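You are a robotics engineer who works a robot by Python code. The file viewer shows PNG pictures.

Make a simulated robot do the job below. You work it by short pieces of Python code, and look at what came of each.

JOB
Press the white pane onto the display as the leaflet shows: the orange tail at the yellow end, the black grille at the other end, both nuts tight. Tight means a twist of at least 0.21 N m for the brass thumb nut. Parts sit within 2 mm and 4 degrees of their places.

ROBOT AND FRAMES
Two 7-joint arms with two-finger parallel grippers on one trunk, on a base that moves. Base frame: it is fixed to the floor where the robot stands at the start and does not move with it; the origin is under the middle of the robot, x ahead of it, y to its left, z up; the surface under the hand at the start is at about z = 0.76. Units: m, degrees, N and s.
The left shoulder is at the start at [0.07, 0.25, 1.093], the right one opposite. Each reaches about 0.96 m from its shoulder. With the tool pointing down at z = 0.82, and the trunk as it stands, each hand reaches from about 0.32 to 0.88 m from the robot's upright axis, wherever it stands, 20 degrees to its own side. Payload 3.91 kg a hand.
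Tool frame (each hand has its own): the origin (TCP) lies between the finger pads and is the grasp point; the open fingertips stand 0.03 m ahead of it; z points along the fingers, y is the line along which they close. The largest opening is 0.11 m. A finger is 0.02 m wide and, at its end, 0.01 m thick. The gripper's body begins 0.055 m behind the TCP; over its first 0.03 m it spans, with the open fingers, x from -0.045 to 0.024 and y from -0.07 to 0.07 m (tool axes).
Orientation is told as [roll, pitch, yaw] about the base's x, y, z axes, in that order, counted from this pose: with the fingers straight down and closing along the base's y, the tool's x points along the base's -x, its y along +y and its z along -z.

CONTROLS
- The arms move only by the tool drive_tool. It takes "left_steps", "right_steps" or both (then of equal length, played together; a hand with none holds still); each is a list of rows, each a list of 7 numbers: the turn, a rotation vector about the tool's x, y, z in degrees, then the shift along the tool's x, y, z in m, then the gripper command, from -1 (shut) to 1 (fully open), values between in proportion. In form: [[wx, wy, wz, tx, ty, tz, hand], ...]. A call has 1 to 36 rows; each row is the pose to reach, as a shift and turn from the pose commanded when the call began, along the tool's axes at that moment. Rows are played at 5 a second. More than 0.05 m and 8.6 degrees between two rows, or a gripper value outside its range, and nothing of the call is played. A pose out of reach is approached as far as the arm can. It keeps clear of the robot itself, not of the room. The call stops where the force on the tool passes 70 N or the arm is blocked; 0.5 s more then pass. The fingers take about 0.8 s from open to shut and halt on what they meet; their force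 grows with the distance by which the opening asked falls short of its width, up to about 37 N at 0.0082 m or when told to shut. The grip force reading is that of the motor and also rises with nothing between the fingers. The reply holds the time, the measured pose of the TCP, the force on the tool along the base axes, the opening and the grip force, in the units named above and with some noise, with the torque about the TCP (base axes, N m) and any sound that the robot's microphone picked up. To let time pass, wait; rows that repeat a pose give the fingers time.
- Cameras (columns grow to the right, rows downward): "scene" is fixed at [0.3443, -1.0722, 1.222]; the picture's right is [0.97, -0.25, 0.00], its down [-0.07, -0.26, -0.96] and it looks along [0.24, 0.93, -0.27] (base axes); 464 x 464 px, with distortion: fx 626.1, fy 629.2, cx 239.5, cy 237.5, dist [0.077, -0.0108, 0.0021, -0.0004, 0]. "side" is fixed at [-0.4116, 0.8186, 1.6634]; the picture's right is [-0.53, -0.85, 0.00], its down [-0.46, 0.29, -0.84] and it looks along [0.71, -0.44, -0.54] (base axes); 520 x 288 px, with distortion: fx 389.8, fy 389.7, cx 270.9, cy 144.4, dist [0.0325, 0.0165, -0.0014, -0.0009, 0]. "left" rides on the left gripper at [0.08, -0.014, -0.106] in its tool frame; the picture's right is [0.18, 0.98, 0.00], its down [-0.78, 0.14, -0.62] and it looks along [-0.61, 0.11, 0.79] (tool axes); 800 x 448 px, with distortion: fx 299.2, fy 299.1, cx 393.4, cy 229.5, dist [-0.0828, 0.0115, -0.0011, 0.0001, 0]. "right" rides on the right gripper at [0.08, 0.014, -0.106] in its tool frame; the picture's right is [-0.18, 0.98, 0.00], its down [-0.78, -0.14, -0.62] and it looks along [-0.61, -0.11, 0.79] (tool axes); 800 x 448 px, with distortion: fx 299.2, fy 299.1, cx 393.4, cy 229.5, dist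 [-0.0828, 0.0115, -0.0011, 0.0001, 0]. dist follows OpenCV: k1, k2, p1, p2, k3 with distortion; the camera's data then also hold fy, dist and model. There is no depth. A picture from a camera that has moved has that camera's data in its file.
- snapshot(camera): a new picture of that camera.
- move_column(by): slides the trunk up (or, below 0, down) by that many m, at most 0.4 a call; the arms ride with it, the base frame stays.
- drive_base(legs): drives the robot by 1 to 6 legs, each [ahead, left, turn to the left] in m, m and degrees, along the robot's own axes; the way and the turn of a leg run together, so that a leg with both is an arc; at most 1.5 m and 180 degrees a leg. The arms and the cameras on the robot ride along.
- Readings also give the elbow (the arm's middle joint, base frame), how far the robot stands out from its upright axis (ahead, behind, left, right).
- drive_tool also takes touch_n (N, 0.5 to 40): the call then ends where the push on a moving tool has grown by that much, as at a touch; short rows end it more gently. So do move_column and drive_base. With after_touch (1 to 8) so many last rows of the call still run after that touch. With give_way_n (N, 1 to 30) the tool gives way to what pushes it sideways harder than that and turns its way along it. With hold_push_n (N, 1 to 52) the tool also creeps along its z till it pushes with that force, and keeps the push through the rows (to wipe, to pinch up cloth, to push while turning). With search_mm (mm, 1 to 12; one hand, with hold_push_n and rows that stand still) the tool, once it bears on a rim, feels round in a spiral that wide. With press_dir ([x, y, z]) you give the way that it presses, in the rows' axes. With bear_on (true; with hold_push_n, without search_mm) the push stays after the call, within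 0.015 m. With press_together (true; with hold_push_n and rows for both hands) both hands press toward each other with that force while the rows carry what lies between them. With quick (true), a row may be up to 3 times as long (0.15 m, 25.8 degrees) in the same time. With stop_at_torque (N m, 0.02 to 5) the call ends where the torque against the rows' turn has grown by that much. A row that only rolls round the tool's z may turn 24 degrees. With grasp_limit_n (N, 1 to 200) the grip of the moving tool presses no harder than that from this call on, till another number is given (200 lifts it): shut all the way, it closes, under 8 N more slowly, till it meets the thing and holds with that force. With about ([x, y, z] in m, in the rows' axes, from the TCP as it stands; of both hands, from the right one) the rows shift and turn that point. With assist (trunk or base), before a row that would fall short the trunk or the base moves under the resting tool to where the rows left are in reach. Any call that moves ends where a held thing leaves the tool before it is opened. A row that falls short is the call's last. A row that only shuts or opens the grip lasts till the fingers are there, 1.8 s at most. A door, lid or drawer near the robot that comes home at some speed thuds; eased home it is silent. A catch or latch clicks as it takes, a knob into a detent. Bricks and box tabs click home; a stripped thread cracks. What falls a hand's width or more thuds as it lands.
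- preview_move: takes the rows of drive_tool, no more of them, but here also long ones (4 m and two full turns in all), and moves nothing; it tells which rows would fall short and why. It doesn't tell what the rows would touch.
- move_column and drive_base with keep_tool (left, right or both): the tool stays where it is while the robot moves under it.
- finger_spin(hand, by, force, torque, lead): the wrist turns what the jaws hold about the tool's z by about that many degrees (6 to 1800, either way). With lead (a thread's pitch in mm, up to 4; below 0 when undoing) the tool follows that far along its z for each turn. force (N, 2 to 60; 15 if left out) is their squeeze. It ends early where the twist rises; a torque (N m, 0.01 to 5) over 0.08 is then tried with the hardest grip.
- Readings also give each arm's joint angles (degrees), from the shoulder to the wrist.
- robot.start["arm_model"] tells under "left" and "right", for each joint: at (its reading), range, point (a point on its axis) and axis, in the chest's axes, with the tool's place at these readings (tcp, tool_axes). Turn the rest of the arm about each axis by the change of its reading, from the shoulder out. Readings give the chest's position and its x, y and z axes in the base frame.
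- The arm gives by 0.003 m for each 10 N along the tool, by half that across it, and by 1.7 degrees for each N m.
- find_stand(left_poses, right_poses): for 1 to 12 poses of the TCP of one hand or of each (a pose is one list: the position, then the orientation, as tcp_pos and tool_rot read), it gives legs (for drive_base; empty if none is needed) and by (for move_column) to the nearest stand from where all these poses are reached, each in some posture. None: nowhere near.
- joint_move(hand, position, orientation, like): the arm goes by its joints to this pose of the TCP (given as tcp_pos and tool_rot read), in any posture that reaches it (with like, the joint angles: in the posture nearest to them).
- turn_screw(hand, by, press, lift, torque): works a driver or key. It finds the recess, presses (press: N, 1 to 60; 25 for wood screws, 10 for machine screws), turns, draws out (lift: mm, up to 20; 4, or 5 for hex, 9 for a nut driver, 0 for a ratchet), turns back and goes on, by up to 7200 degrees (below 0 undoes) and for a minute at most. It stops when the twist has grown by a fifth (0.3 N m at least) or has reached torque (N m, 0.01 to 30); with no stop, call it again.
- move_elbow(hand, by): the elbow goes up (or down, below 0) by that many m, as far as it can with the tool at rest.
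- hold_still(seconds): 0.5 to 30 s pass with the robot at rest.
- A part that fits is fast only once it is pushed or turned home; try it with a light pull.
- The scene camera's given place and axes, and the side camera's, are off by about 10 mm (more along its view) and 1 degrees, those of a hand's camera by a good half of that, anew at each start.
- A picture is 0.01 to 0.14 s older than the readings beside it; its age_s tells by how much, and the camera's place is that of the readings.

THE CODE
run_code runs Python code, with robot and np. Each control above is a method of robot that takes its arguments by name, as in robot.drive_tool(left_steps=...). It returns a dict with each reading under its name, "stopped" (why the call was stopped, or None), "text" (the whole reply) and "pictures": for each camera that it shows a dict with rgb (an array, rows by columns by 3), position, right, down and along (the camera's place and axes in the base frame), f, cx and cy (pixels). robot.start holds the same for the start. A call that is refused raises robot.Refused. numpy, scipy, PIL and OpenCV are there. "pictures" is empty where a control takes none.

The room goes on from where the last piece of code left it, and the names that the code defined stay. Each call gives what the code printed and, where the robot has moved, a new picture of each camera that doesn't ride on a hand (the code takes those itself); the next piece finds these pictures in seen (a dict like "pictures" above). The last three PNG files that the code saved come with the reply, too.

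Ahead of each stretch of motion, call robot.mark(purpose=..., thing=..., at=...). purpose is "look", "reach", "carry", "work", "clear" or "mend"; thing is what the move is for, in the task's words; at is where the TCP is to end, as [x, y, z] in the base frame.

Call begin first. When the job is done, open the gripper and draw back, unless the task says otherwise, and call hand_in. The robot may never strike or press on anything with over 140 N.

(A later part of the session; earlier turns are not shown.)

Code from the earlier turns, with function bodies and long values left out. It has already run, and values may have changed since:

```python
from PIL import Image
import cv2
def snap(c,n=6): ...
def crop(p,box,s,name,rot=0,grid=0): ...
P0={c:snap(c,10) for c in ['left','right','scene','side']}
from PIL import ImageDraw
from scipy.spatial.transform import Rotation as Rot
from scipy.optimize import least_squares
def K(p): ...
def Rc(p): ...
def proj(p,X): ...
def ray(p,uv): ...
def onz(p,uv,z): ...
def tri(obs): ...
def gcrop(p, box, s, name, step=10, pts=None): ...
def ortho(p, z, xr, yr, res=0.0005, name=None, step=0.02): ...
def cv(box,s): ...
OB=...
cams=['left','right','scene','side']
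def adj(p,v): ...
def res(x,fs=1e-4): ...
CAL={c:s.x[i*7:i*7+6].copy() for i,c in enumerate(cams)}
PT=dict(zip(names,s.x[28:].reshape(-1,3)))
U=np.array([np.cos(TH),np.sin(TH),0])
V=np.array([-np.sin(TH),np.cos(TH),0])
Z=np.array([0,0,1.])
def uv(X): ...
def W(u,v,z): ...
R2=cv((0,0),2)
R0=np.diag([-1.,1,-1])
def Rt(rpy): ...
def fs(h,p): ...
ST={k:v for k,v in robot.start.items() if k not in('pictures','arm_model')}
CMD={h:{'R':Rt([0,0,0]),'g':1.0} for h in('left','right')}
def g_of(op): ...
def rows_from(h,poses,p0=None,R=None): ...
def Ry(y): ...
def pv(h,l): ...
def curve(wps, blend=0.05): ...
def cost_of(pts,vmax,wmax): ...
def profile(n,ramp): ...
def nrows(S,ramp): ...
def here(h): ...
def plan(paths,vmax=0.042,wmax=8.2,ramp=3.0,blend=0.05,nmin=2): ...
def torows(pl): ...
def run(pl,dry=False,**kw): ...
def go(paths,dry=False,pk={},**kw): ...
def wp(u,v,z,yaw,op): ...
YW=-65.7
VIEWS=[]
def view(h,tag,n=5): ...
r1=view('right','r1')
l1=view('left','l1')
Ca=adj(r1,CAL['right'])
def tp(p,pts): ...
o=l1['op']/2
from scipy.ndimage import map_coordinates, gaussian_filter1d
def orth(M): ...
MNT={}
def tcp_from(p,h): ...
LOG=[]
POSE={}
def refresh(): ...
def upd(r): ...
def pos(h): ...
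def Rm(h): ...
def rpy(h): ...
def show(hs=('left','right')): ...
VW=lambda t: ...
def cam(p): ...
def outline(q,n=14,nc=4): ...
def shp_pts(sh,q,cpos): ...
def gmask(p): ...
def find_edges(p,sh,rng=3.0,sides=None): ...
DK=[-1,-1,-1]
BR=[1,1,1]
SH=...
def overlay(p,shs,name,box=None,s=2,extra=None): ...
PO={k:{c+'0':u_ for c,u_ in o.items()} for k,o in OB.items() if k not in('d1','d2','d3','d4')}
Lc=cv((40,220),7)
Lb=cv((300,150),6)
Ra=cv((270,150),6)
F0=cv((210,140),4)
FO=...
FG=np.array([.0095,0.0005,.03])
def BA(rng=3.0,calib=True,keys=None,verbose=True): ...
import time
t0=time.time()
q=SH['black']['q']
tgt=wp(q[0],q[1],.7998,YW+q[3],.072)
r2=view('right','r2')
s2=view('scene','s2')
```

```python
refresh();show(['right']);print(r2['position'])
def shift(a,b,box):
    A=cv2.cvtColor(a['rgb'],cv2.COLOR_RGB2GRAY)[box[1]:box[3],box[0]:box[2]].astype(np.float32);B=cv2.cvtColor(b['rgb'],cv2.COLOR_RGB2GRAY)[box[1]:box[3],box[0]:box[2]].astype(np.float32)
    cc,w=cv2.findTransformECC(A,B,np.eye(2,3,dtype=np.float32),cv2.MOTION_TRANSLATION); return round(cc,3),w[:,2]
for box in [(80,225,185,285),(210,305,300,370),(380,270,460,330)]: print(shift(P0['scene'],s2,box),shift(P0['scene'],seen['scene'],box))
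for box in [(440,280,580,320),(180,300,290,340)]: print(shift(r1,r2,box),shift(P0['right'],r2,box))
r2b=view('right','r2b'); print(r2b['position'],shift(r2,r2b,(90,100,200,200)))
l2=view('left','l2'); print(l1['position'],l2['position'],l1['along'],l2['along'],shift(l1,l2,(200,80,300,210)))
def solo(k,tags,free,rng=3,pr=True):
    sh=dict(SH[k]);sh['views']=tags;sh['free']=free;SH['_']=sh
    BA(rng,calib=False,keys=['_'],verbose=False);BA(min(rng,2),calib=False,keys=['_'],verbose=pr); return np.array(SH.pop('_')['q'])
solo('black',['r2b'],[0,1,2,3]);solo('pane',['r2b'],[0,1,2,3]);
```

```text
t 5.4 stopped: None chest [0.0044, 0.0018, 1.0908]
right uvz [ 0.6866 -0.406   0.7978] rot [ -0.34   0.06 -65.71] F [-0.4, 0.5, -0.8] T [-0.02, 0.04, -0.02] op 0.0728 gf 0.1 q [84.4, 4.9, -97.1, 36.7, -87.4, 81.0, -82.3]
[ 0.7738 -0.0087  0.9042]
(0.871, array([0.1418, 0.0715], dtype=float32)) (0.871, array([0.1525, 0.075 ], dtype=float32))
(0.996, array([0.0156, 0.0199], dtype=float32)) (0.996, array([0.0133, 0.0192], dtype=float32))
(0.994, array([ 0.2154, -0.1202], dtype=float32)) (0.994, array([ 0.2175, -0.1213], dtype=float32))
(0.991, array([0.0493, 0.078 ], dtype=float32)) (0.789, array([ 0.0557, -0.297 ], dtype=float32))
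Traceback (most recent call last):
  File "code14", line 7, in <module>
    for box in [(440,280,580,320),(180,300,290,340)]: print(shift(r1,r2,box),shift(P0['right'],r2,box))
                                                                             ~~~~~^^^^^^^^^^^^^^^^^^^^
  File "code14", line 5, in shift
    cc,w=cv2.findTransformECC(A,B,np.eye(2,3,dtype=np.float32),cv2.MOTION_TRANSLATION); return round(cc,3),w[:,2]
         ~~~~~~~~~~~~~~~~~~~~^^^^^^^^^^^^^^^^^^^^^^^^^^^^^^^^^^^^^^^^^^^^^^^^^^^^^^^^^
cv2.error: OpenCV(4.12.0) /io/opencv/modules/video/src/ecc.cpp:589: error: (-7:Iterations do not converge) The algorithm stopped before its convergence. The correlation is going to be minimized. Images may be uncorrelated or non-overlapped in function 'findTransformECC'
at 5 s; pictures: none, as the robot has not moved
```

```python
r2b=view('right','r2b'); print(r2b['position'],shift(r2,r2b,(90,100,200,200)))
l2=view('left','l2'); print(l1['position'],l2['position'],l1['along'],l2['along'],shift(l1,l2,(200,80,300,210)))
def solo(k,tags,free,rng=3,pr=True):
    sh=dict(SH[k]);sh['views']=tags;sh['free']=free;SH['_']=sh
    BA(rng,calib=False,keys=['_'],verbose=False);BA(min(rng,2),calib=False,keys=['_'],verbose=pr); return np.array(SH.pop('_')['q'])
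solo('black',['r2b'],[0,1,2,3]);solo('pane',['r2b'],[0,1,2,3]);solo('black',['r1'],[0,1,2,3]);solo('pane',['r1'],[0,1,2,3]);
solo('black',['s2'],[0,2]);solo('black',['scene0'],[0,2]);
overlay(P0['scene'],['black'],'b.png',(280,255,380,325),10)
for k in['mat','black','pane','n1h']: SH[k]['views'].append('r2b')
BA(3,verbose=False);BA(2)
```

```text
[ 0.7738 -0.0087  0.9042] (1.0, array([0.0003, 0.0033], dtype=float32))
[0.5946 0.7123 1.0062] [0.5947 0.7123 1.0062] [ 0.3476 -0.5071 -0.7887] [ 0.3475 -0.5073 -0.7886] (0.998, array([-0.0889, -0.1133], dtype=float32))
[_ r2b n36 mad0.09 b-0.19] 
_ [ 0.6877 -0.4078  0.7736  0.0632  0.058   0.1219  0.0078  0.0033] sd mm [0.11 0.21 0.68 0.1 ]
[_ r2b n50 mad0.11 b-0.11] 
_ [ 0.5025 -0.4083  0.7707  0.4282  0.0583  0.1223  0.0078  0.0006] sd mm [0.66 0.18 0.45 0.15]
[_ r1 n45 mad0.13 b-0.11] 
_ [ 0.6879 -0.407   0.7742  0.0855  0.058   0.1219  0.0078  0.0033] sd mm [0.09 0.2  0.64 0.11]
[_ r1 n54 mad0.07 b-0.09] 
_ [ 0.5033 -0.4076  0.7723  0.1524  0.0583  0.1223  0.0078  0.0006] sd mm [0.61 0.2  0.62 0.15]
[_ s2 n42 mad0.10 b0.07] 
_ [ 0.6882 -0.4071  0.7739  0.1201  0.058   0.1219  0.0078  0.0033] sd mm [0.55 0.27]
[_ scene0 n54 mad0.08 b0.06] 
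_ [ 0.6879 -0.4071  0.7739  0.1201  0.058   0.1219  0.0078  0.0033] sd mm [0.5  0.23]
pt C r1 [-0.7335 -0.1448]
pt j right0 [-0.0683  0.713 ]
[mat left0 n28 mad0.15 b-0.15] [mat right0 n37 mad0.09 b0.15] [mat scene0 n40 mad0.14 b0.75] [mat r1 n18 mad0.13 b0.24] [mat r2b n9 mad0.06 b-0.07] [black left0 n54 mad0.10 b-0.03] [black right0 n54 mad0.12 b-0.01] [black scene0 n54 mad0.13 b0.15] [black side0 n54 mad0.18 b0.18] [black r1 n45 mad0.19 b0.16] [black r2b n37 mad0.19 b-0.19] [red left0 n53 mad0.11 b-0.13] [red right0 n54 mad0.08 b0.07] [red scene0 n54 mad0.15 b0.04] [red side0 n54 mad0.07 b0.06] [dark left0 n42 mad0.12 b-0.01] [dark right0 n42 mad0.11 b-0.16] [dark r1 n11 mad0.06 b-0.04] [dark scene0 n42 mad0.12 b0.01] [pane left0 n48 mad0.12 b0.01] [pane right0 n54 mad0.13 b0.24] [pane r1 n54 mad0.28 b0.21] [pane scene0 n54 mad0.14 b0.10] [pane r2b n50 mad0.31 b-0.19] [n1h left0 n12 mad0.04 b-0.06] [n1h right0 n12 mad0.11 b-0.32] [n1h r1 n12 mad0.41 b0.04] [n1h scene0 n12 mad0.08 b0.04] [n1h r2b n12 mad0.17 b0.05] [n2h right0 n12 mad0.04 b-0.04] [n2h scene0 n11 mad0.23 b0.46] [plate left0 n28 mad0.09 b-0.06] [plate l1 n29 mad0.07 b-0.01] [plate scene0 n37 mad0.08 b0.08] [yel left0 n22 mad0.08 b0.04] [yel l1 n42 mad0.07 b-0.05] 
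mat [ 0.5953 -0.3239  0.7616  0.0419  0.2856  0.3359  0.      0.    ] sd mm [0.18 0.23 0.83 0.06 0.37 0.48]
black [ 0.6881 -0.4065  0.775   0.0917  0.058   0.1218  0.0073  0.0031] sd mm [0.13 0.23 0.88 0.08 0.27 0.38 0.32 0.55]
red [ 0.5989 -0.2376  0.7769  0.9596  0.0584  0.1226  0.0084  0.0037] sd mm [0.19 0.24 0.89 0.16 0.52 0.61 0.68 0.59]
dark [ 0.5027 -0.2452  0.7745  0.1272  0.0515  0.1006  0.      0.    ] sd mm [0.19 0.22 0.82 0.14 0.31 0.35]
pane [ 0.5031 -0.4071  0.7726  0.1305  0.0582  0.1224  0.0078  0.0006] sd mm [0.17 0.2  0.82 0.1  0.3  0.3  0.37 0.25]
n1h [ 0.5716 -0.3558  0.7778  0.      0.008   0.      0.      0.    ] sd mm [0.2  0.23 0.83 0.24]
n2h [ 0.6635 -0.1961  0.7792  0.      0.0068  0.      0.      0.    ] sd mm [0.54 0.44 1.   0.91]
plate [ 0.8494  0.3174  0.7691 -0.0331  0.0579  0.2098  0.      0.007 ] sd mm [0.17 0.46 1.26 0.1  0.5  1.37 1.24]
yel [ 0.532   0.1225  0.7807 -0.0233  0.0995  0.0397  0.      0.    ] sd mm [0.32 0.27 0.83 0.32 0.62 0.54]
left [-0.0039 -0.001  -0.0014] [-0.0421 -0.6103  0.3102] sd [0.0002 0.0005 0.0008] [0.0581 0.0378 0.0297]
right [ 0.0038 -0.     -0.0066] [ 0.2833  0.02   -0.6347] sd [0.0002 0.0005 0.0008] [0.0334 0.0319 0.0401]
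scene [ 0.0053  0.0065 -0.009 ] [-1.1625  1.0876  0.0992] sd [0.0011 0.0016 0.0016] [0.0644 0.0506 0.0582]
side [-0.0014 -0.0117  0.0035] [-1.1228  0.1713 -0.4816] sd [0.0054 0.0049 0.0029] [0.1755 0.1912 0.1541]
FG [0.0096 0.0016 0.0302] {'A': array([ 0.4529, -0.1566,  0.7614]), 'B': array([ 0.4529, -0.4919,  0.7619]), 'C': array([ 0.7382, -0.4917,  0.7619]), 'D': array([ 0.7354, -0.1565,  0.7639]), 'n1': array([ 0.5714, -0.3554,  0.7778]), 'n2': array([ 0.6632, -0.196 ,  0.7788]), 'g1': array([ 0.488 , -0.4603,  0.7728]), 'g2': array([ 0.5179, -0.4604,  0.7725]), 'j': array([ 0.5825, -0.0744,  0.7807]), 'hp': array([0.8491, 0.4049, 0.7705]), 'hm': array([0.849 , 0.2285, 0.7694]), 'jnp': array([0.4814, 0.1426, 0.78  ]), 'jfp': array([0.5826, 0.1429, 0.78  ]), 'jnm': array([ 0.481 , -0.0751,  0.7793]), 'bm': array([0.7639, 0.239 , 0.7632])}
at 5 s; pictures: b.png
```

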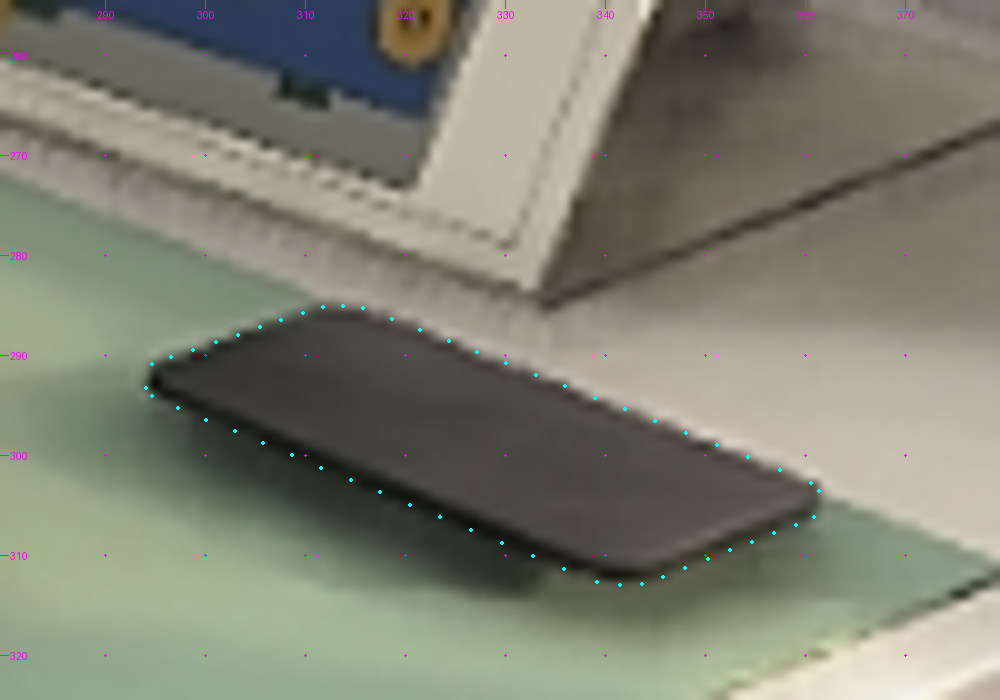

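```python
tgt=wp(.6879,-.4068,.8000,YW+.1,0)
robot.mark(purpose='reach',thing='black pad',at=tgt[:3])
a=np.array([tgt[:4]+[.072],tgt,tgt,tgt])
run({'right':a},grasp_limit_n=12)
r3=view('right','r3');s3=view('scene','s3')
solo('black',['r3'],[0,1,2,3]);
def fbox(p,o=None):
    o=p['op']/2 if o is None else o
    return tp(p,[[x,sg*y,z] for x in(-.01,.01) for sg in(1,-1) for y in(o,o+.01) for z in(.03,.02,.01)])
overlay(r3,['black'],'a.png',(240,50,540,300),4.5,fbox(r3))
overlay(s3,['black'],'b.png',(280,255,380,325),12,fbox(r3))
```

```text
t 7.3 stopped: None chest [0.0044, 0.0018, 1.0908]
right uvz [ 0.6881 -0.4085  0.7994] rot [ -0.29  -0.16 -65.72] F [0.1, -1.4, 1.2] T [-0.02, 0.0, 0.01] op 0.0574 gf 10.7 q [84.4, 4.6, -97.1, 36.0, -87.3, 81.1, -82.8]
  >> left_mean force: [-0.32, -0.25, 0.28]
  >> right_mean force: [0.1, -0.1, 0.27]
[_ r3 n24 mad0.06 b-0.01] 
_ [ 0.6883 -0.4082  0.7755  0.2165  0.058   0.1218  0.0073  0.0031] sd mm [0.14 0.18 0.61 0.13]
at 7 s; pictures: scene, side, a.png, b.png
```

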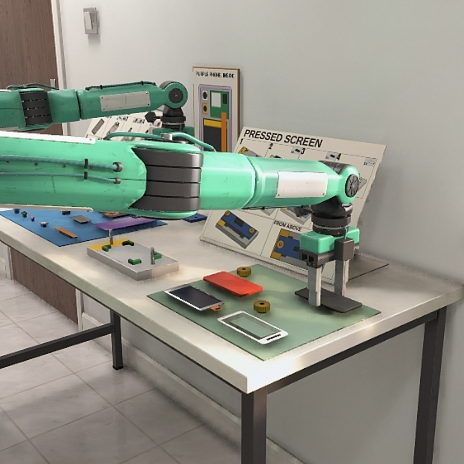

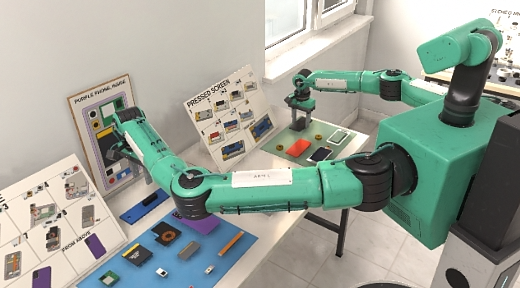

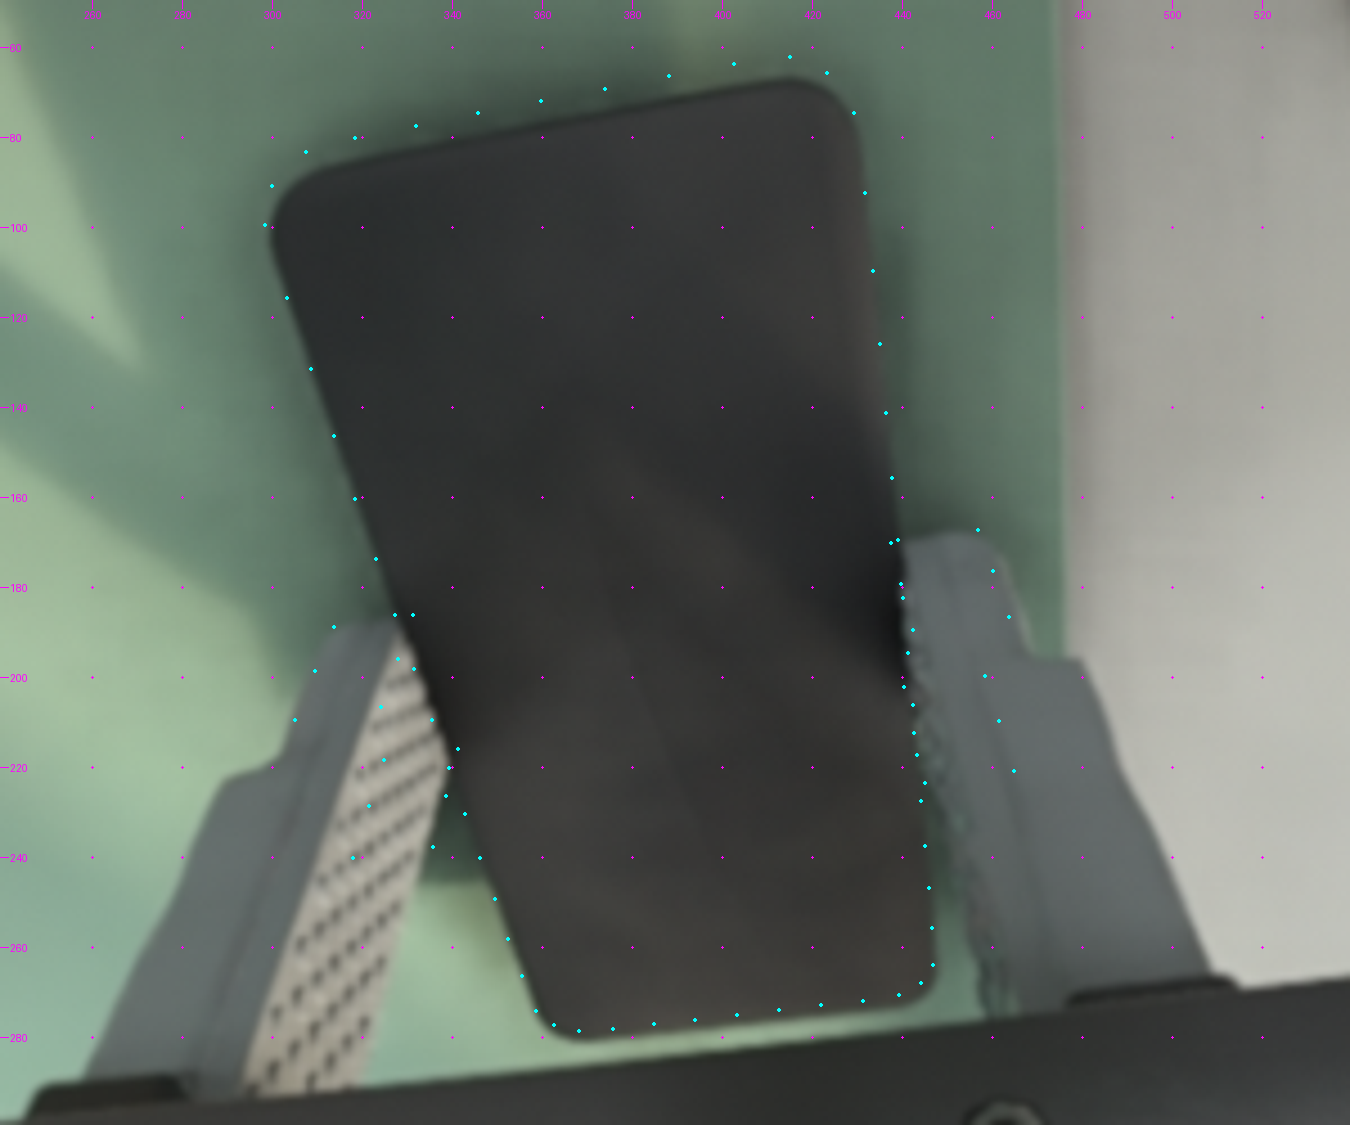

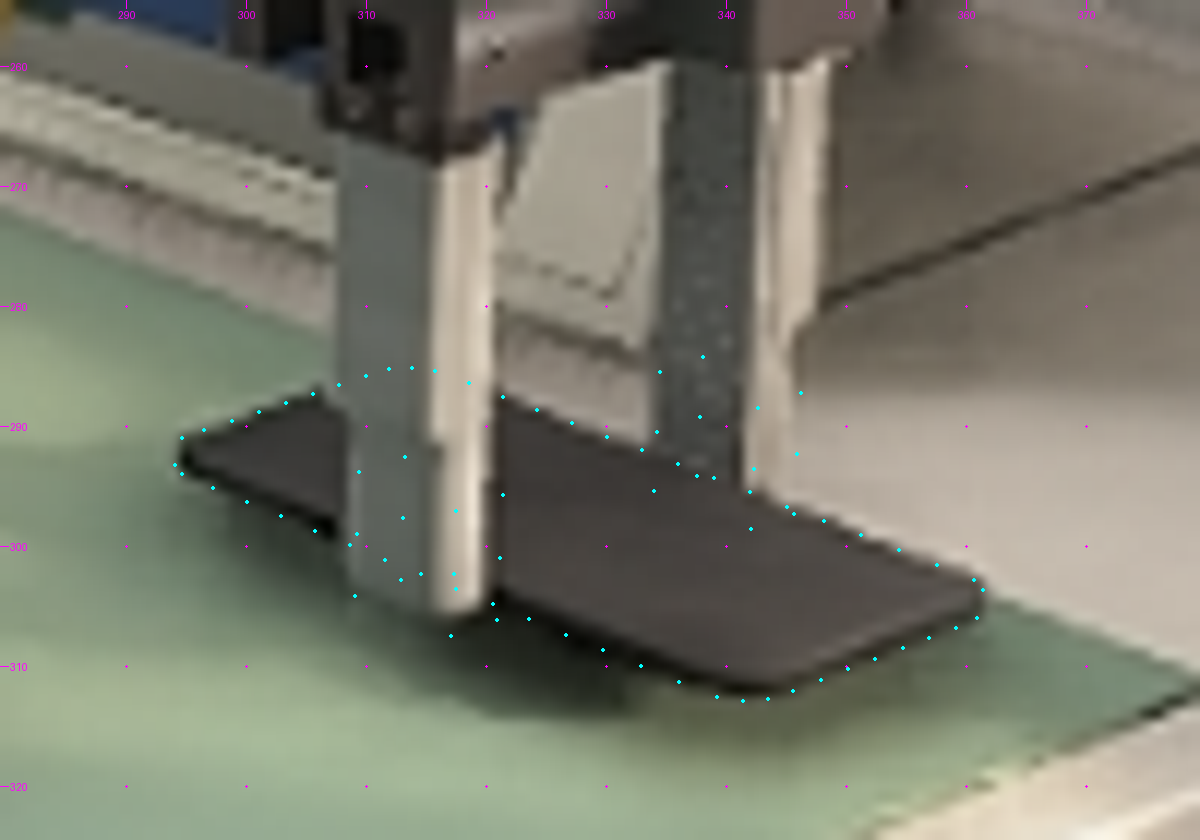

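```python
for h in ['left','right']:
    for hh,(T,R),Tn,Rn in LOG:
        if hh==h: print(h,uv(T),uv(Tn),(uv(Tn-T)*1000).round(1),np.degrees(uv(Rot.from_matrix(Rn@R.T).as_rotvec())).round(2), np.degrees(uv(Rot.from_matrix(R@Ry(YW).T).as_rotvec())).round(2))
for t in ['r1','r2b','r3']:
    print(t); solo('pane',[t],[0,1,2,3],5); solo('n1h',[t],[0,1],4);solo('black',[t],[0,1,2,3],6)
```

```text
left [0.8493 0.3249 0.8997] [0.8498 0.3247 0.8995] [ 0.5 -0.2 -0.2] [-0.08  0.    0.09] [0.08 0.1  0.01]
left [0.8493 0.3248 0.8997] [0.8498 0.3245 0.8995] [ 0.5 -0.3 -0.2] [-0.07 -0.    0.1 ] [ 0.07  0.1  -0.  ]
left [0.8493 0.3248 0.8997] [0.8498 0.3245 0.8995] [ 0.5 -0.3 -0.2] [-0.07 -0.    0.1 ] [ 0.07  0.1  -0.  ]
left [0.8495 0.3248 0.8996] [0.85   0.3246 0.8994] [ 0.5 -0.3 -0.2] [-0.07 -0.    0.11] [ 0.07  0.1  -0.01]
right [ 0.6863 -0.4076  0.8674] [ 0.6864 -0.4065  0.8678] [0.1 1.1 0.4] [-0.02 -0.11  0.03] [-0.08  0.11 -0.03]
right [ 0.6866 -0.406   0.7978] [ 0.6877 -0.404   0.7993] [1.1 2.1 1.5] [-0.16 -0.04  0.01] [ 0.06  0.34 -0.01]
right [ 0.6866 -0.406   0.7978] [ 0.6877 -0.404   0.7993] [1.1 2.1 1.5] [-0.16 -0.04  0.01] [ 0.06  0.34 -0.01]
right [ 0.6881 -0.4085  0.7994] [ 0.6875 -0.4073  0.7992] [-0.6  1.2 -0.2] [ 0.06 -0.09  0.02] [-0.16  0.29 -0.02]
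r1
[_ r1 n54 mad0.09 b-0.02] 
_ [ 0.5037 -0.4067  0.7737  0.0665  0.0582  0.1224  0.0078  0.0006] sd mm [0.6  0.2  0.61 0.15]
[_ r1 n12 mad0.06 b0.05] 
_ [ 0.5713 -0.3555  0.7778  0.      0.008   0.      0.      0.    ] sd mm [0.15 0.14]
[_ r1 n45 mad0.10 b-0.18] 
_ [ 0.6883 -0.4059  0.7762  0.1048  0.058   0.1218  0.0073  0.0031] sd mm [0.09 0.21 0.66 0.11]
r2b
[_ r2b n50 mad0.09 b-0.06] 
_ [ 0.5029 -0.4072  0.7723  0.3146  0.0582  0.1224  0.0078  0.0006] sd mm [0.66 0.17 0.44 0.15]
[_ r2b n12 mad0.09 b0.05] 
_ [ 0.5717 -0.3559  0.7778  0.      0.008   0.      0.      0.    ] sd mm [0.12 0.11]
[_ r2b n36 mad0.10 b-0.07] 
_ [ 0.688  -0.4067  0.7749  0.0481  0.058   0.1218  0.0073  0.0031] sd mm [0.1  0.19 0.6  0.09]
r3
[_ r3 n53 mad0.10 b-0.18] 
_ [ 0.5039 -0.4083  0.7736  0.0908  0.0582  0.1224  0.0078  0.0006] sd mm [0.57 0.16 0.39 0.15]
[_ r3 n12 mad0.04 b0.07] 
_ [ 0.5712 -0.3574  0.7778  0.      0.008   0.      0.      0.    ] sd mm [0.12 0.11]
[_ r3 n24 mad0.04 b-0.02] 
_ [ 0.6883 -0.4082  0.7755  0.1809  0.058   0.1218  0.0073  0.0031] sd mm [0.13 0.18 0.61 0.13]
at 7 s; pictures: none, as the robot has not moved
```

```python
def meanR(Rs,w=None): return Rot.from_matrix(np.array(Rs)).mean(w).as_matrix()
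def setpose(p,T,R):
    t,M=MNT[p['cam']]; p['T']=T;p['RT']=R;p['position']=T+R@t; p['right'],p['down'],p['along']=(R@M).T
rd={'r2':5,'r2b':5,'r3':7}
for p in VIEWS:
    if 'T' in p and 'T0' not in p:
        Tc,Rc_=tcp_from(p,p['cam'])
        if 'Tn' not in p:
            cand=[l for l in LOG if l[0]==p['cam']]; l=min(cand,key=lambda l:np.linalg.norm(l[1][0]-Tc)); p['Tn'],p['RTn']=l[2],l[3]
        p['T0']=(Tc+p['Tn'])/2;p['R0']=meanR([Rc_,p['RTn']]);p['dp']=np.zeros(6);setpose(p,p['T0'],p['R0'])
def refresh():
    for h in CMD:
        p=robot.snapshot(camera=h)['pictures'][h]; T,R=tcp_from(p,h); Tn,Rn=np.array(ST[h+'_tcp_pos']),Rt(ST[h+'_tool_rot'])
        POSE[h]=((T+Tn)/2,meanR([R,Rn])); LOG.append((h,(T,R),Tn,Rn))
refresh()
def view(h,tag,n=5):
    p=snap(h,n); p['cam']=h; p['tag']=tag
    if h in CMD:
        Tc,Rc_=tcp_from(p,h); p['T0']=(Tc+np.array(ST[h+'_tcp_pos']))/2;p['R0']=meanR([Rc_,Rt(ST[h+'_tool_rot'])]);p['dp']=np.zeros(6);setpose(p,p['T0'],p['R0']); p['op']=ST[h+'_opening']
    VIEWS.append(p); return p
def withdp(p,dp):
    q=dict(p); setpose(q,p['T0']+dp[:3],Rot.from_rotvec(dp[3:]).as_matrix()@p['R0']); return q
def BA(rng=3.0,calib=True,keys=None,verbose=True,dps=None,showobs=True):
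    keys=keys or [k for k in SH if SH[k]['views']]
    obs=[]
    for k in keys:
        for t in SH[k]['views']:
            sd_=SH[k].get('vsides',{}).get(t,SH[k].get('sides'))
            i,E,n=find_edges(VW(t),SH[k],rng,sd_)
            if len(i)>=3: obs.append((k,t,i,E,n))
    pn=list(PO) if calib else []
    tags=set(o[1] for o in obs)
    if calib: tags|=set(t for k in pn for t in PO[k])|set(f[0] for f in FO)
    vs={t:VW(t) for t in tags}
    if dps is None: dps=[t for t in tags if 'T' in vs[t]] if calib else []
    x0=[];sl={}
    def add(nm,v): sl[nm]=np.arange(len(x0),len(x0)+len(v)); x0.extend(v)
    if calib:
        for c in cams: add(c,CAL[c])
        add('FG',FG)
        for k in pn: add('P'+k,PT[k])
    for t in dps: add('D'+t,VW(t)['dp'])
    scl=np.array([1,1,1,1000,1,1,1,1.])
    for k in keys: add('S'+k,(np.array(SH[k]['q'],float)/scl)[SH[k]['free']])
    for j in range(len(obs)): add('b%d'%j,[0.])
    def getq(x,k):
        q=np.array(SH[k]['q'],float); q[SH[k]['free']]=x[sl['S'+k]]*scl[SH[k]['free']]; return q
    cache={}
    def getC(x,t):
        p=vs[t]; cal=x[sl[p['cam']]] if calib else CAL[p['cam']]; d=x[sl['D'+t]] if t in dps else None
        key=(t,cal.tobytes(),None if d is None else d.tobytes())
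        if key not in cache: cache[key]=adj(p if d is None else withdp(p,d),cal)
        return cache[key]
    B=[]
    def blk(nm,deps,fn): B.append((nm,np.concatenate([sl[d] for d in deps if d in sl]+[np.zeros(0,int)]).astype(int),fn))
    vd=lambda t:[vs[t]['cam'],'D'+t]
    if calib:
        for c in cams:
            k=.6 if c in CMD else 1; blk(('prior',),[c],lambda x,c=c,k=k:x[sl[c]]/(k*np.r_[[.01]*3,[.0175]*3]))
        blk(('prior',),['FG'],lambda x:(x[sl['FG']]-[.0095,.0005,.03])/[.001,.0007,.0003])
        for t,sx,sy,u_ in FO:
            def fn(x,t=t,sx=sx,sy=sy,u_=u_):
                fg=x[sl['FG']];c=getC(x,t); return (proj(c,tp(c,[[sx*fg[0],sy*(c['op']/2+fg[1]),fg[2]]]))[0]-u_)/.6
            blk(('finger',t,sx,sy),['FG']+vd(t),fn)
        for k in pn:
            for t,u_ in PO[k].items(): blk(('pt',k,t),['P'+k]+vd(t),lambda x,k=k,t=t,u_=u_:(proj(getC(x,t),x[sl['P'+k]])[0]-u_)/.4)
    for t in dps: blk(('prior',),['D'+t],lambda x,t=t:x[sl['D'+t]]/np.r_[[.0005]*3,[.0015]*3])
    for k in keys:
        for j,(m,sd) in SH[k].get('prior',{}).items(): blk(('prior',),['S'+k],lambda x,k=k,j=j,m=m,sd=sd:np.array([(getq(x,k)[j]-m)/sd]))
    for j,(k,t,i,E,n) in enumerate(obs):
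        def fn(x,j=j,k=k,t=t,i=i,E=E,n=n):
            c=getC(x,t);b=x[sl['b%d'%j]][0]*1000;P=shp_pts(SH[k],getq(x,k),c['position'])[0][i]
            return np.r_[(((proj(c,P)-E)*n).sum(1)+b)/.4,b/.2]
        blk(('edge',k,t),['S'+k,'b%d'%j]+vd(t),fn)
    x=np.array(x0,float);n_=len(x)
    for it in range(6):
        H=np.eye(n_)*1e2;g=np.zeros(n_);cache.clear()
        for nm,ix,fn in B:
            r=fn(x);J=np.zeros((len(r),len(ix)))
            for a,i in enumerate(ix):
                y=x.copy();y[i]+=1e-7;J[:,a]=(fn(y)-r)/1e-7
            w=np.ones(len(r)) if nm[0]=='prior' else 1/(1+(r/(6 if it<2 else 2))**2)
            w=w*(np.abs(J).max(1,initial=0)<1e5)
            H[np.ix_(ix,ix)]+=J.T@(J*w[:,None]);g[ix]+=J.T@(w*r)
        x=x-np.linalg.solve(H,g)
    sd=np.sqrt(np.diag(np.linalg.inv(H)))
    if verbose and showobs:
        for nm,ix,fn in B:
            r=fn(x)
            if nm[0]=='edge': print(f'[{nm[1]} {nm[2]} n{len(r)-1} {np.median(np.abs(r[:-1]))*.4:.2f} b{r[-1]*.2:.2f}]',end=' ')
            elif nm[0]!='prior' and np.abs(r).max()>2: print(nm,r.round(1),end=' ')
        print()
    for k in keys:
        SH[k]['q']=list(getq(x,k))
        if verbose and SH[k]['free']: print(k,np.array(SH[k]['q']),'sd',(sd[sl['S'+k]]*1000).round(2))
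    for t in dps:
        p=VW(t);p['dp']=x[sl['D'+t]].copy();q=withdp(p,p['dp']);setpose(p,q['T'],q['RT'])
        if verbose: print(t,'tcp',uv(p['T']),'dp',(uv(p['dp'][:3])*1000).round(1),np.degrees(uv(p['dp'][3:])).round(2),'rpy',Rot.from_matrix(p['RT']@R0.T).as_euler('xyz',degrees=True).round(2))
    if calib:
        for c in cams:
            CAL[c]=x[sl[c]].copy()
            if verbose: print(c,CAL[c][:3],np.degrees(CAL[c][3:]),'sd',sd[sl[c]][:3],np.degrees(sd[sl[c]][3:]))
        FG[:]=x[sl['FG']]
        for k in pn: PT[k]=x[sl['P'+k]].copy()
        if verbose: print('FG',FG)
for k in['mat','black','pane','n1h']: SH[k]['views'].append('r3')
SH['black']['views'].remove('r3')
t0=time.time();BA(5,verbose=False);BA(2);print(time.time()-t0)
qb=solo('black',['r3'],[0,1,2,3],4); print('in hand',qb[:3]-uv(r3['T']))
POSE['right']=(r3['T'],r3['RT'])
p0=uv(pos('right'))
paths={'right':[wp(p0[0],p0[1],.885,YW+.1,0),wp(.532,.0335,.89,YW,0),wp(.532,.0335,.845,YW,0)]}
go(paths,dry=True)
robot.mark(purpose='carry',thing='black pad',at=list(W(.532,.0335,.81)))
go(paths,pk=dict(blend=.06,ramp=4))
r4=view('right','r4')
overlay(r4,['yel'],'a.png',(150,0,650,320),3)
```

```text
[mat left0 n28 0.20 b-0.04] [mat right0 n36 0.04 b0.01] [mat scene0 n40 0.15 b0.64] [mat r1 n18 0.09 b-0.02] [mat r2b n9 0.16 b0.24] [mat r3 n11 0.13 b0.13] [black left0 n54 0.08 b-0.06] [black right0 n54 0.15 b-0.07] [black scene0 n54 0.12 b0.08] [black side0 n54 0.13 b0.13] [black r1 n45 0.10 b-0.04] [black r2b n36 0.13 b0.01] [red left0 n53 0.08 b-0.08] [red right0 n54 0.09 b0.06] [red scene0 n54 0.13 b0.02] [red side0 n54 0.10 b0.06] [dark left0 n42 0.09 b-0.04] [dark right0 n42 0.09 b-0.28] [dark r1 n11 0.07 b-0.04] [dark scene0 n42 0.07 b-0.05] [pane left0 n48 0.09 b0.03] [pane right0 n54 0.09 b0.18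] [pane r1 n54 0.05 b0.02] [pane scene0 n54 0.17 b0.08] [pane r2b n50 0.08 b-0.04] [pane r3 n53 0.14 b0.02] [n1h left0 n12 0.08 b-0.09] [n1h right0 n12 0.06 b-0.34] [n1h r1 n12 0.06 b0.01] [n1h scene0 n12 0.10 b0.04] [n1h r2b n12 0.06 b0.02] [n1h r3 n12 0.09 b0.04] [n2h right0 n12 0.06 b-0.02] [n2h scene0 n12 0.17 b0.55] [plate left0 n28 0.06 b-0.08] [plate l1 n29 0.09 b-0.01] [plate scene0 n37 0.05 b0.11] [yel left0 n22 0.11 b0.02] [yel l1 n42 0.08 b-0.04] 
mat [ 0.5952 -0.3246  0.7607 -0.0396  0.2851  0.3354  0.      0.    ] sd [0.29 0.42 0.78 0.07 0.39 0.49]
black [ 0.6878 -0.4071  0.7738  0.0336  0.0579  0.1217  0.0073  0.0033] sd [0.29 0.45 0.82 0.08 0.22 0.36 0.24 0.44]
red [ 0.5991 -0.2384  0.7756  0.8634  0.0582  0.1224  0.0083  0.0038] sd [0.28 0.39 0.81 0.13 0.4  0.49 0.53 0.46]
dark [ 0.503  -0.2461  0.7734  0.0554  0.0515  0.1008  0.      0.    ] sd [0.3  0.39 0.76 0.12 0.25 0.31]
pane [ 0.5032 -0.4075  0.7718  0.1069  0.0582  0.1223  0.0077  0.0004] sd [0.33 0.43 0.77 0.09 0.22 0.24 0.23 0.17]
n1h [ 0.5716 -0.3563  0.7769  0.      0.008   0.      0.      0.    ] sd [0.31 0.4  0.77 0.15]
n2h [ 0.6634 -0.1972  0.778   0.      0.0067  0.      0.      0.    ] sd [0.49 0.5  0.88 0.71]
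plate [ 0.8495  0.3159  0.7669 -0.0235  0.0579  0.209   0.      0.0067] sd [0.52 0.69 1.12 0.1  0.44 1.3  1.  ]
yel [0.5325 0.1216 0.7796 0.0831 0.0996 0.0396 0.     0.    ] sd [0.54 0.47 0.85 0.27 0.57 0.43]
l1 tcp [0.8494 0.3249 0.8995] dp [-0.1  0.1 -0.1] [ 0.01 -0.01  0.01] rpy [ -0.09   0.05 -65.63]
right0 tcp [ 0.4603 -0.328   1.1265] dp [-0.  -0.1  0.1] [-0.02 -0.01  0.  ] rpy [-0.03  0.08  0.01]
r3 tcp [ 0.6883 -0.4068  0.7997] dp [0.5 1.1 0.4] [ 0.03 -0.03 -0.05] rpy [ -0.21  -0.1  -65.75]
r1 tcp [ 0.6862 -0.4078  0.8672] dp [-0.2 -0.7 -0.4] [ 0.06  0.01 -0.01] rpy [ -0.07  -0.03 -65.73]
r2b tcp [ 0.6868 -0.4053  0.7985] dp [-0.4 -0.2 -0.1] [-0.05  0.02  0.06] rpy [ -0.33  -0.07 -65.65]
left0 tcp [0.5984 0.0686 1.0311] dp [ 0.1 -0.2  0.1] [-0.   -0.01 -0.06] rpy [-0.02  0.11  0.06]
left [-0.0035 -0.0009  0.0008] [ 0.0784 -0.7365  0.2147] sd [0.0003 0.0004 0.0008] [0.0991 0.0808 0.0721]
right [ 0.004  -0.     -0.0045] [ 0.3375 -0.1087 -0.6357] sd [0.0003 0.0003 0.0008] [0.0592 0.0738 0.0635]
scene [ 0.0062  0.0063 -0.0063] [-1.2485  1.0784  0.1552] sd [0.0013 0.0015 0.0018] [0.0598 0.0597 0.0527]
side [-0.0038 -0.0126  0.0062] [-1.1885  0.2686 -0.6038] sd [0.0049 0.0041 0.0029] [0.1471 0.1735 0.1454]
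FG [0.0095 0.001  0.03  ]
2.9903366565704346
[_ r3 n24 0.06 b-0.03] 
_ [ 0.6883 -0.4075  0.7744  0.1231  0.0579  0.1217  0.0073  0.0033] sd [0.11 0.14 0.48 0.1 ]
in hand [-0.     -0.0008 -0.0253]
16 rows; every row is in reach
t 11.1 stopped: None chest [0.0041, 0.0026, 1.0894]
right uvz [0.5277 0.0323 0.8478] rot [  0.05  -0.01 -65.72] F [0.2, 0.1, -0.5] T [0.01, 0.0, 0.0] op 0.0574 gf 9.9 q [90.6, -15.7, -98.2, 75.4, -87.5, 81.8, -23.4]
at 11 s; pictures: scene, side, a.png
```

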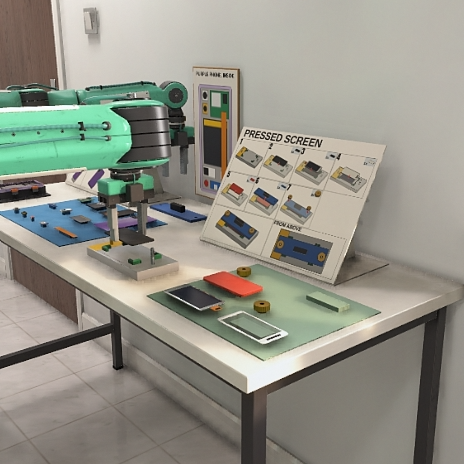

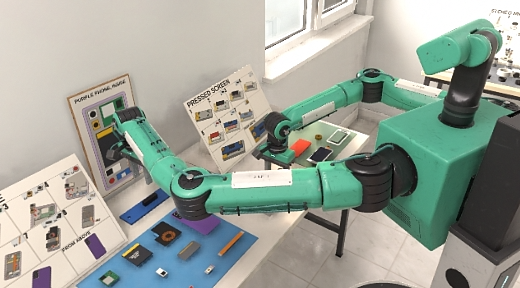

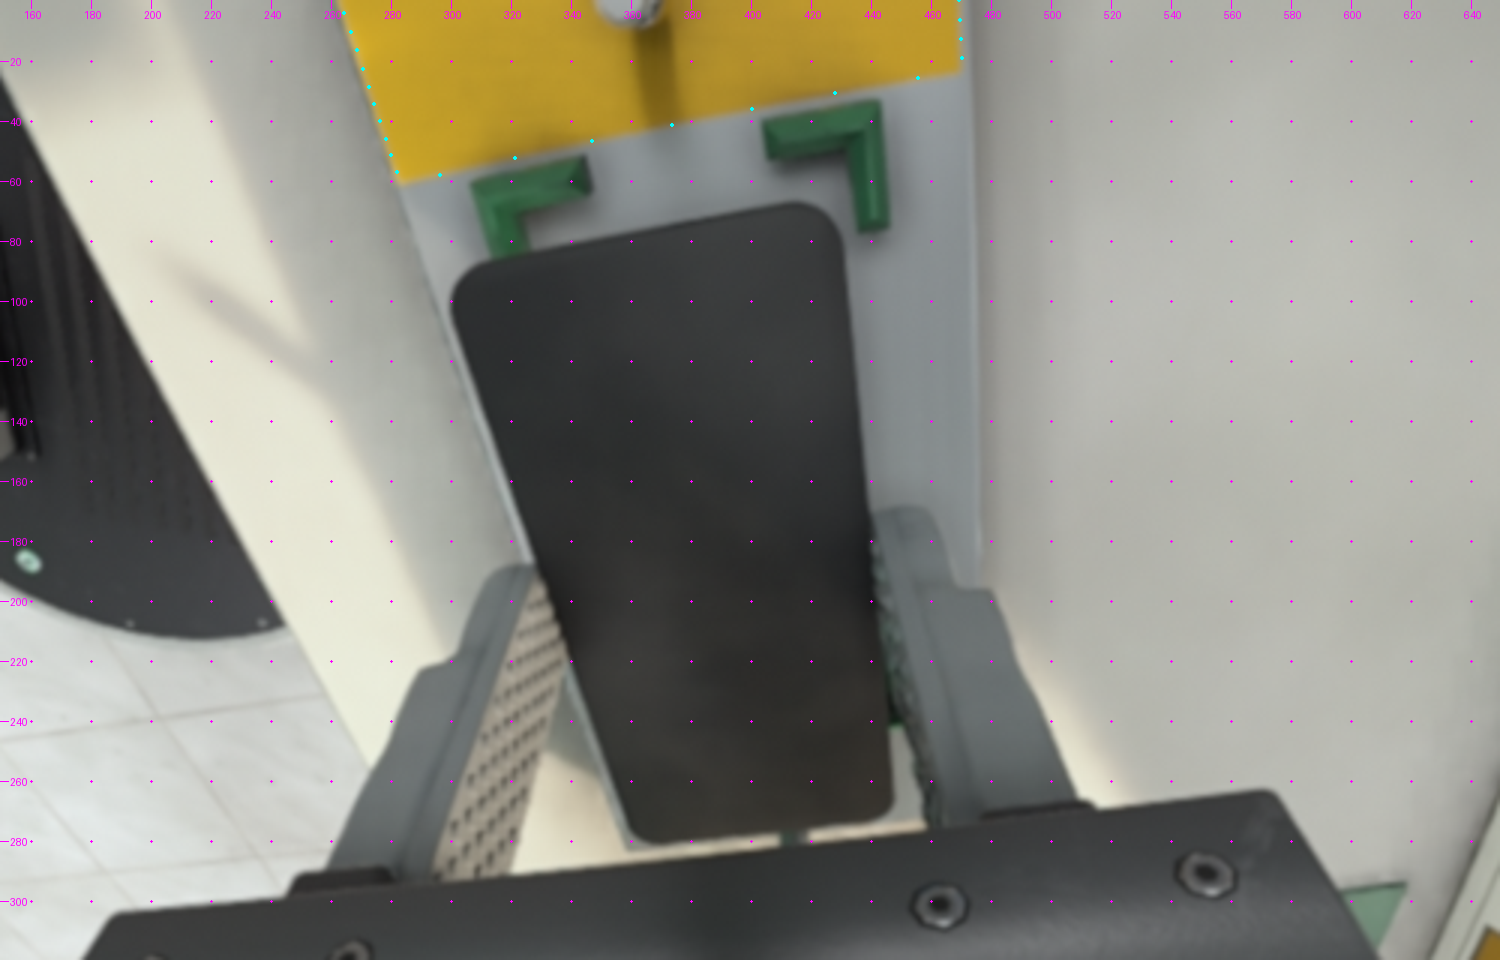

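```python
def ouv(p,z,ur,vr,res=0.0002,name=None,step=0.01,pts=None):
    c=cam(p);us=np.arange(ur[1],ur[0],-res); vs=np.arange(vr[1],vr[0],-res)
    Vv,Uu=np.meshgrid(vs,us); X=np.outer(Uu.ravel(),U)+np.outer(Vv.ravel(),V)+z*Z
    a=proj(c,X).astype(np.float32)
    o=cv2.remap(p['rgb'],a[:,0].reshape(Uu.shape),a[:,1].reshape(Uu.shape),cv2.INTER_CUBIC)
    im=Image.fromarray(o); d=ImageDraw.Draw(im)
    for x in np.arange(np.ceil(ur[0]/step)*step,ur[1],step):
        r=(ur[1]-x)/res; d.text((0,r-5),'%.3f'%x,fill=(255,0,255))
        for y in np.arange(np.ceil(vr[0]/step)*step,vr[1],step):
            cc=(vr[1]-y)/res; d.ellipse([cc-1,r-1,cc+1,r+1],fill=(255,0,255))
    for y in np.arange(np.ceil(vr[0]/step)*step,vr[1],step): d.text(((vr[1]-y)/res-12,0),'%.3f'%y,fill=(255,0,255))
    if pts is not None:
        for u_,v_,_ in uv(pts):
            r=(ur[1]-u_)/res;cc=(vr[1]-v_)/res; d.ellipse([cc-1.5,r-1.5,cc+1.5,r+1.5],fill=(0,255,255))
    if name: im.save(name)
    return im
SH['yel']['views'].append('r4');SH['yel']['prior']={3:(0.03,.1)}
BA(3,verbose=False);BA(2,showobs=False)
print({k:uv(PT[k]) for k in['j','jnp','jfp','jnm']})
zj=SH['yel']['q'][2]
nest=outline([.532,.0335,zj,0,.058,.122,.0075,0],30,6)[0]
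ouv(r4,zj,(.475,.59),(.04,.13),.0001,'a.png',.005,nest)
ouv(VW('left0'),zj,(.475,.59),(-.085,.15),.00015,'b.png',.01,nest)
ouv(VW('l1'),zj,(.475,.59),(-.085,.15),.00015,'c.png',.01,nest);
```

```text
mat [ 0.5951 -0.3246  0.7608 -0.0322  0.2851  0.3355  0.      0.    ] sd [0.28 0.42 0.73 0.06 0.38 0.48]
black [ 0.6878 -0.4071  0.7739  0.0423  0.0579  0.1216  0.0073  0.0034] sd [0.29 0.44 0.78 0.08 0.22 0.36 0.24 0.44]
red [ 0.599  -0.2384  0.7756  0.908   0.0583  0.1224  0.0083  0.0037] sd [0.26 0.39 0.77 0.13 0.4  0.48 0.53 0.46]
dark [ 0.5029 -0.246   0.7735  0.0782  0.0516  0.1008  0.      0.    ] sd [0.28 0.39 0.72 0.11 0.25 0.31]
pane [ 0.5031 -0.4075  0.7719  0.1047  0.0583  0.1224  0.0077  0.0004] sd [0.32 0.43 0.72 0.08 0.22 0.23 0.23 0.17]
n1h [ 0.5715 -0.3563  0.777   0.      0.008   0.      0.      0.    ] sd [0.3  0.4  0.72 0.15]
n2h [ 0.6634 -0.1971  0.7779  0.      0.0067  0.      0.      0.    ] sd [0.48 0.49 0.85 0.71]
plate [ 0.8494  0.3159  0.7668 -0.0113  0.0579  0.2092  0.      0.0066] sd [0.47 0.64 1.11 0.09 0.44 1.28 1.  ]
yel [0.5324 0.1216 0.7798 0.0404 0.0997 0.0396 0.     0.    ] sd [0.38 0.42 0.81 0.08 0.38 0.39]
l1 tcp [0.8494 0.3249 0.8995] dp [-0.1  0.2 -0.1] [ 0.01 -0.    0.01] rpy [ -0.1    0.05 -65.63]
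right0 tcp [ 0.4603 -0.328   1.1265] dp [-0.  -0.1  0.1] [-0.03 -0.01  0.  ] rpy [-0.04  0.08  0.01]
r3 tcp [ 0.6883 -0.4068  0.7997] dp [0.5 1.1 0.4] [ 0.02 -0.02 -0.04] rpy [ -0.22  -0.1  -65.75]
r1 tcp [ 0.6862 -0.4078  0.8672] dp [-0.2 -0.7 -0.4] [ 0.06  0.02 -0.01] rpy [ -0.07  -0.03 -65.73]
r4 tcp [0.5279 0.0323 0.8478] dp [ 0.1 -0.  -0. ] [-0.   -0.01 -0.  ] rpy [  0.06  -0.01 -65.72]
r2b tcp [ 0.6867 -0.4053  0.7985] dp [-0.4 -0.3 -0. ] [-0.06  0.01  0.06] rpy [ -0.32  -0.07 -65.65]
left0 tcp [0.5984 0.0687 1.031 ] dp [ 0.1 -0.2  0.1] [ 0.   -0.01 -0.05] rpy [-0.01  0.11  0.06]
left [-0.0035 -0.0008  0.0007] [ 0.0837 -0.7404  0.2069] sd [0.0003 0.0004 0.0008] [0.0959 0.078  0.0683]
right [ 0.004  -0.     -0.0046] [ 0.3333 -0.1042 -0.6402] sd [0.0003 0.0003 0.0007] [0.0589 0.0713 0.0602]
scene [ 0.0061  0.006  -0.0064] [-1.2568  1.0767  0.1572] sd [0.0012 0.0014 0.0017] [0.0589 0.0561 0.0522]
side [-0.0039 -0.0123  0.0061] [-1.1753  0.2707 -0.6091] sd [0.0049 0.0041 0.0029] [0.1466 0.1728 0.1436]
FG [0.0095 0.001  0.03  ]
{'j': array([ 0.5829, -0.0754,  0.7791]), 'jnp': array([0.4816, 0.1412, 0.779 ]), 'jfp': array([0.5831, 0.142 , 0.7789]), 'jnm': array([ 0.4815, -0.0759,  0.7782])}
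at 11 s; pictures: a.png, b.png, c.png
```

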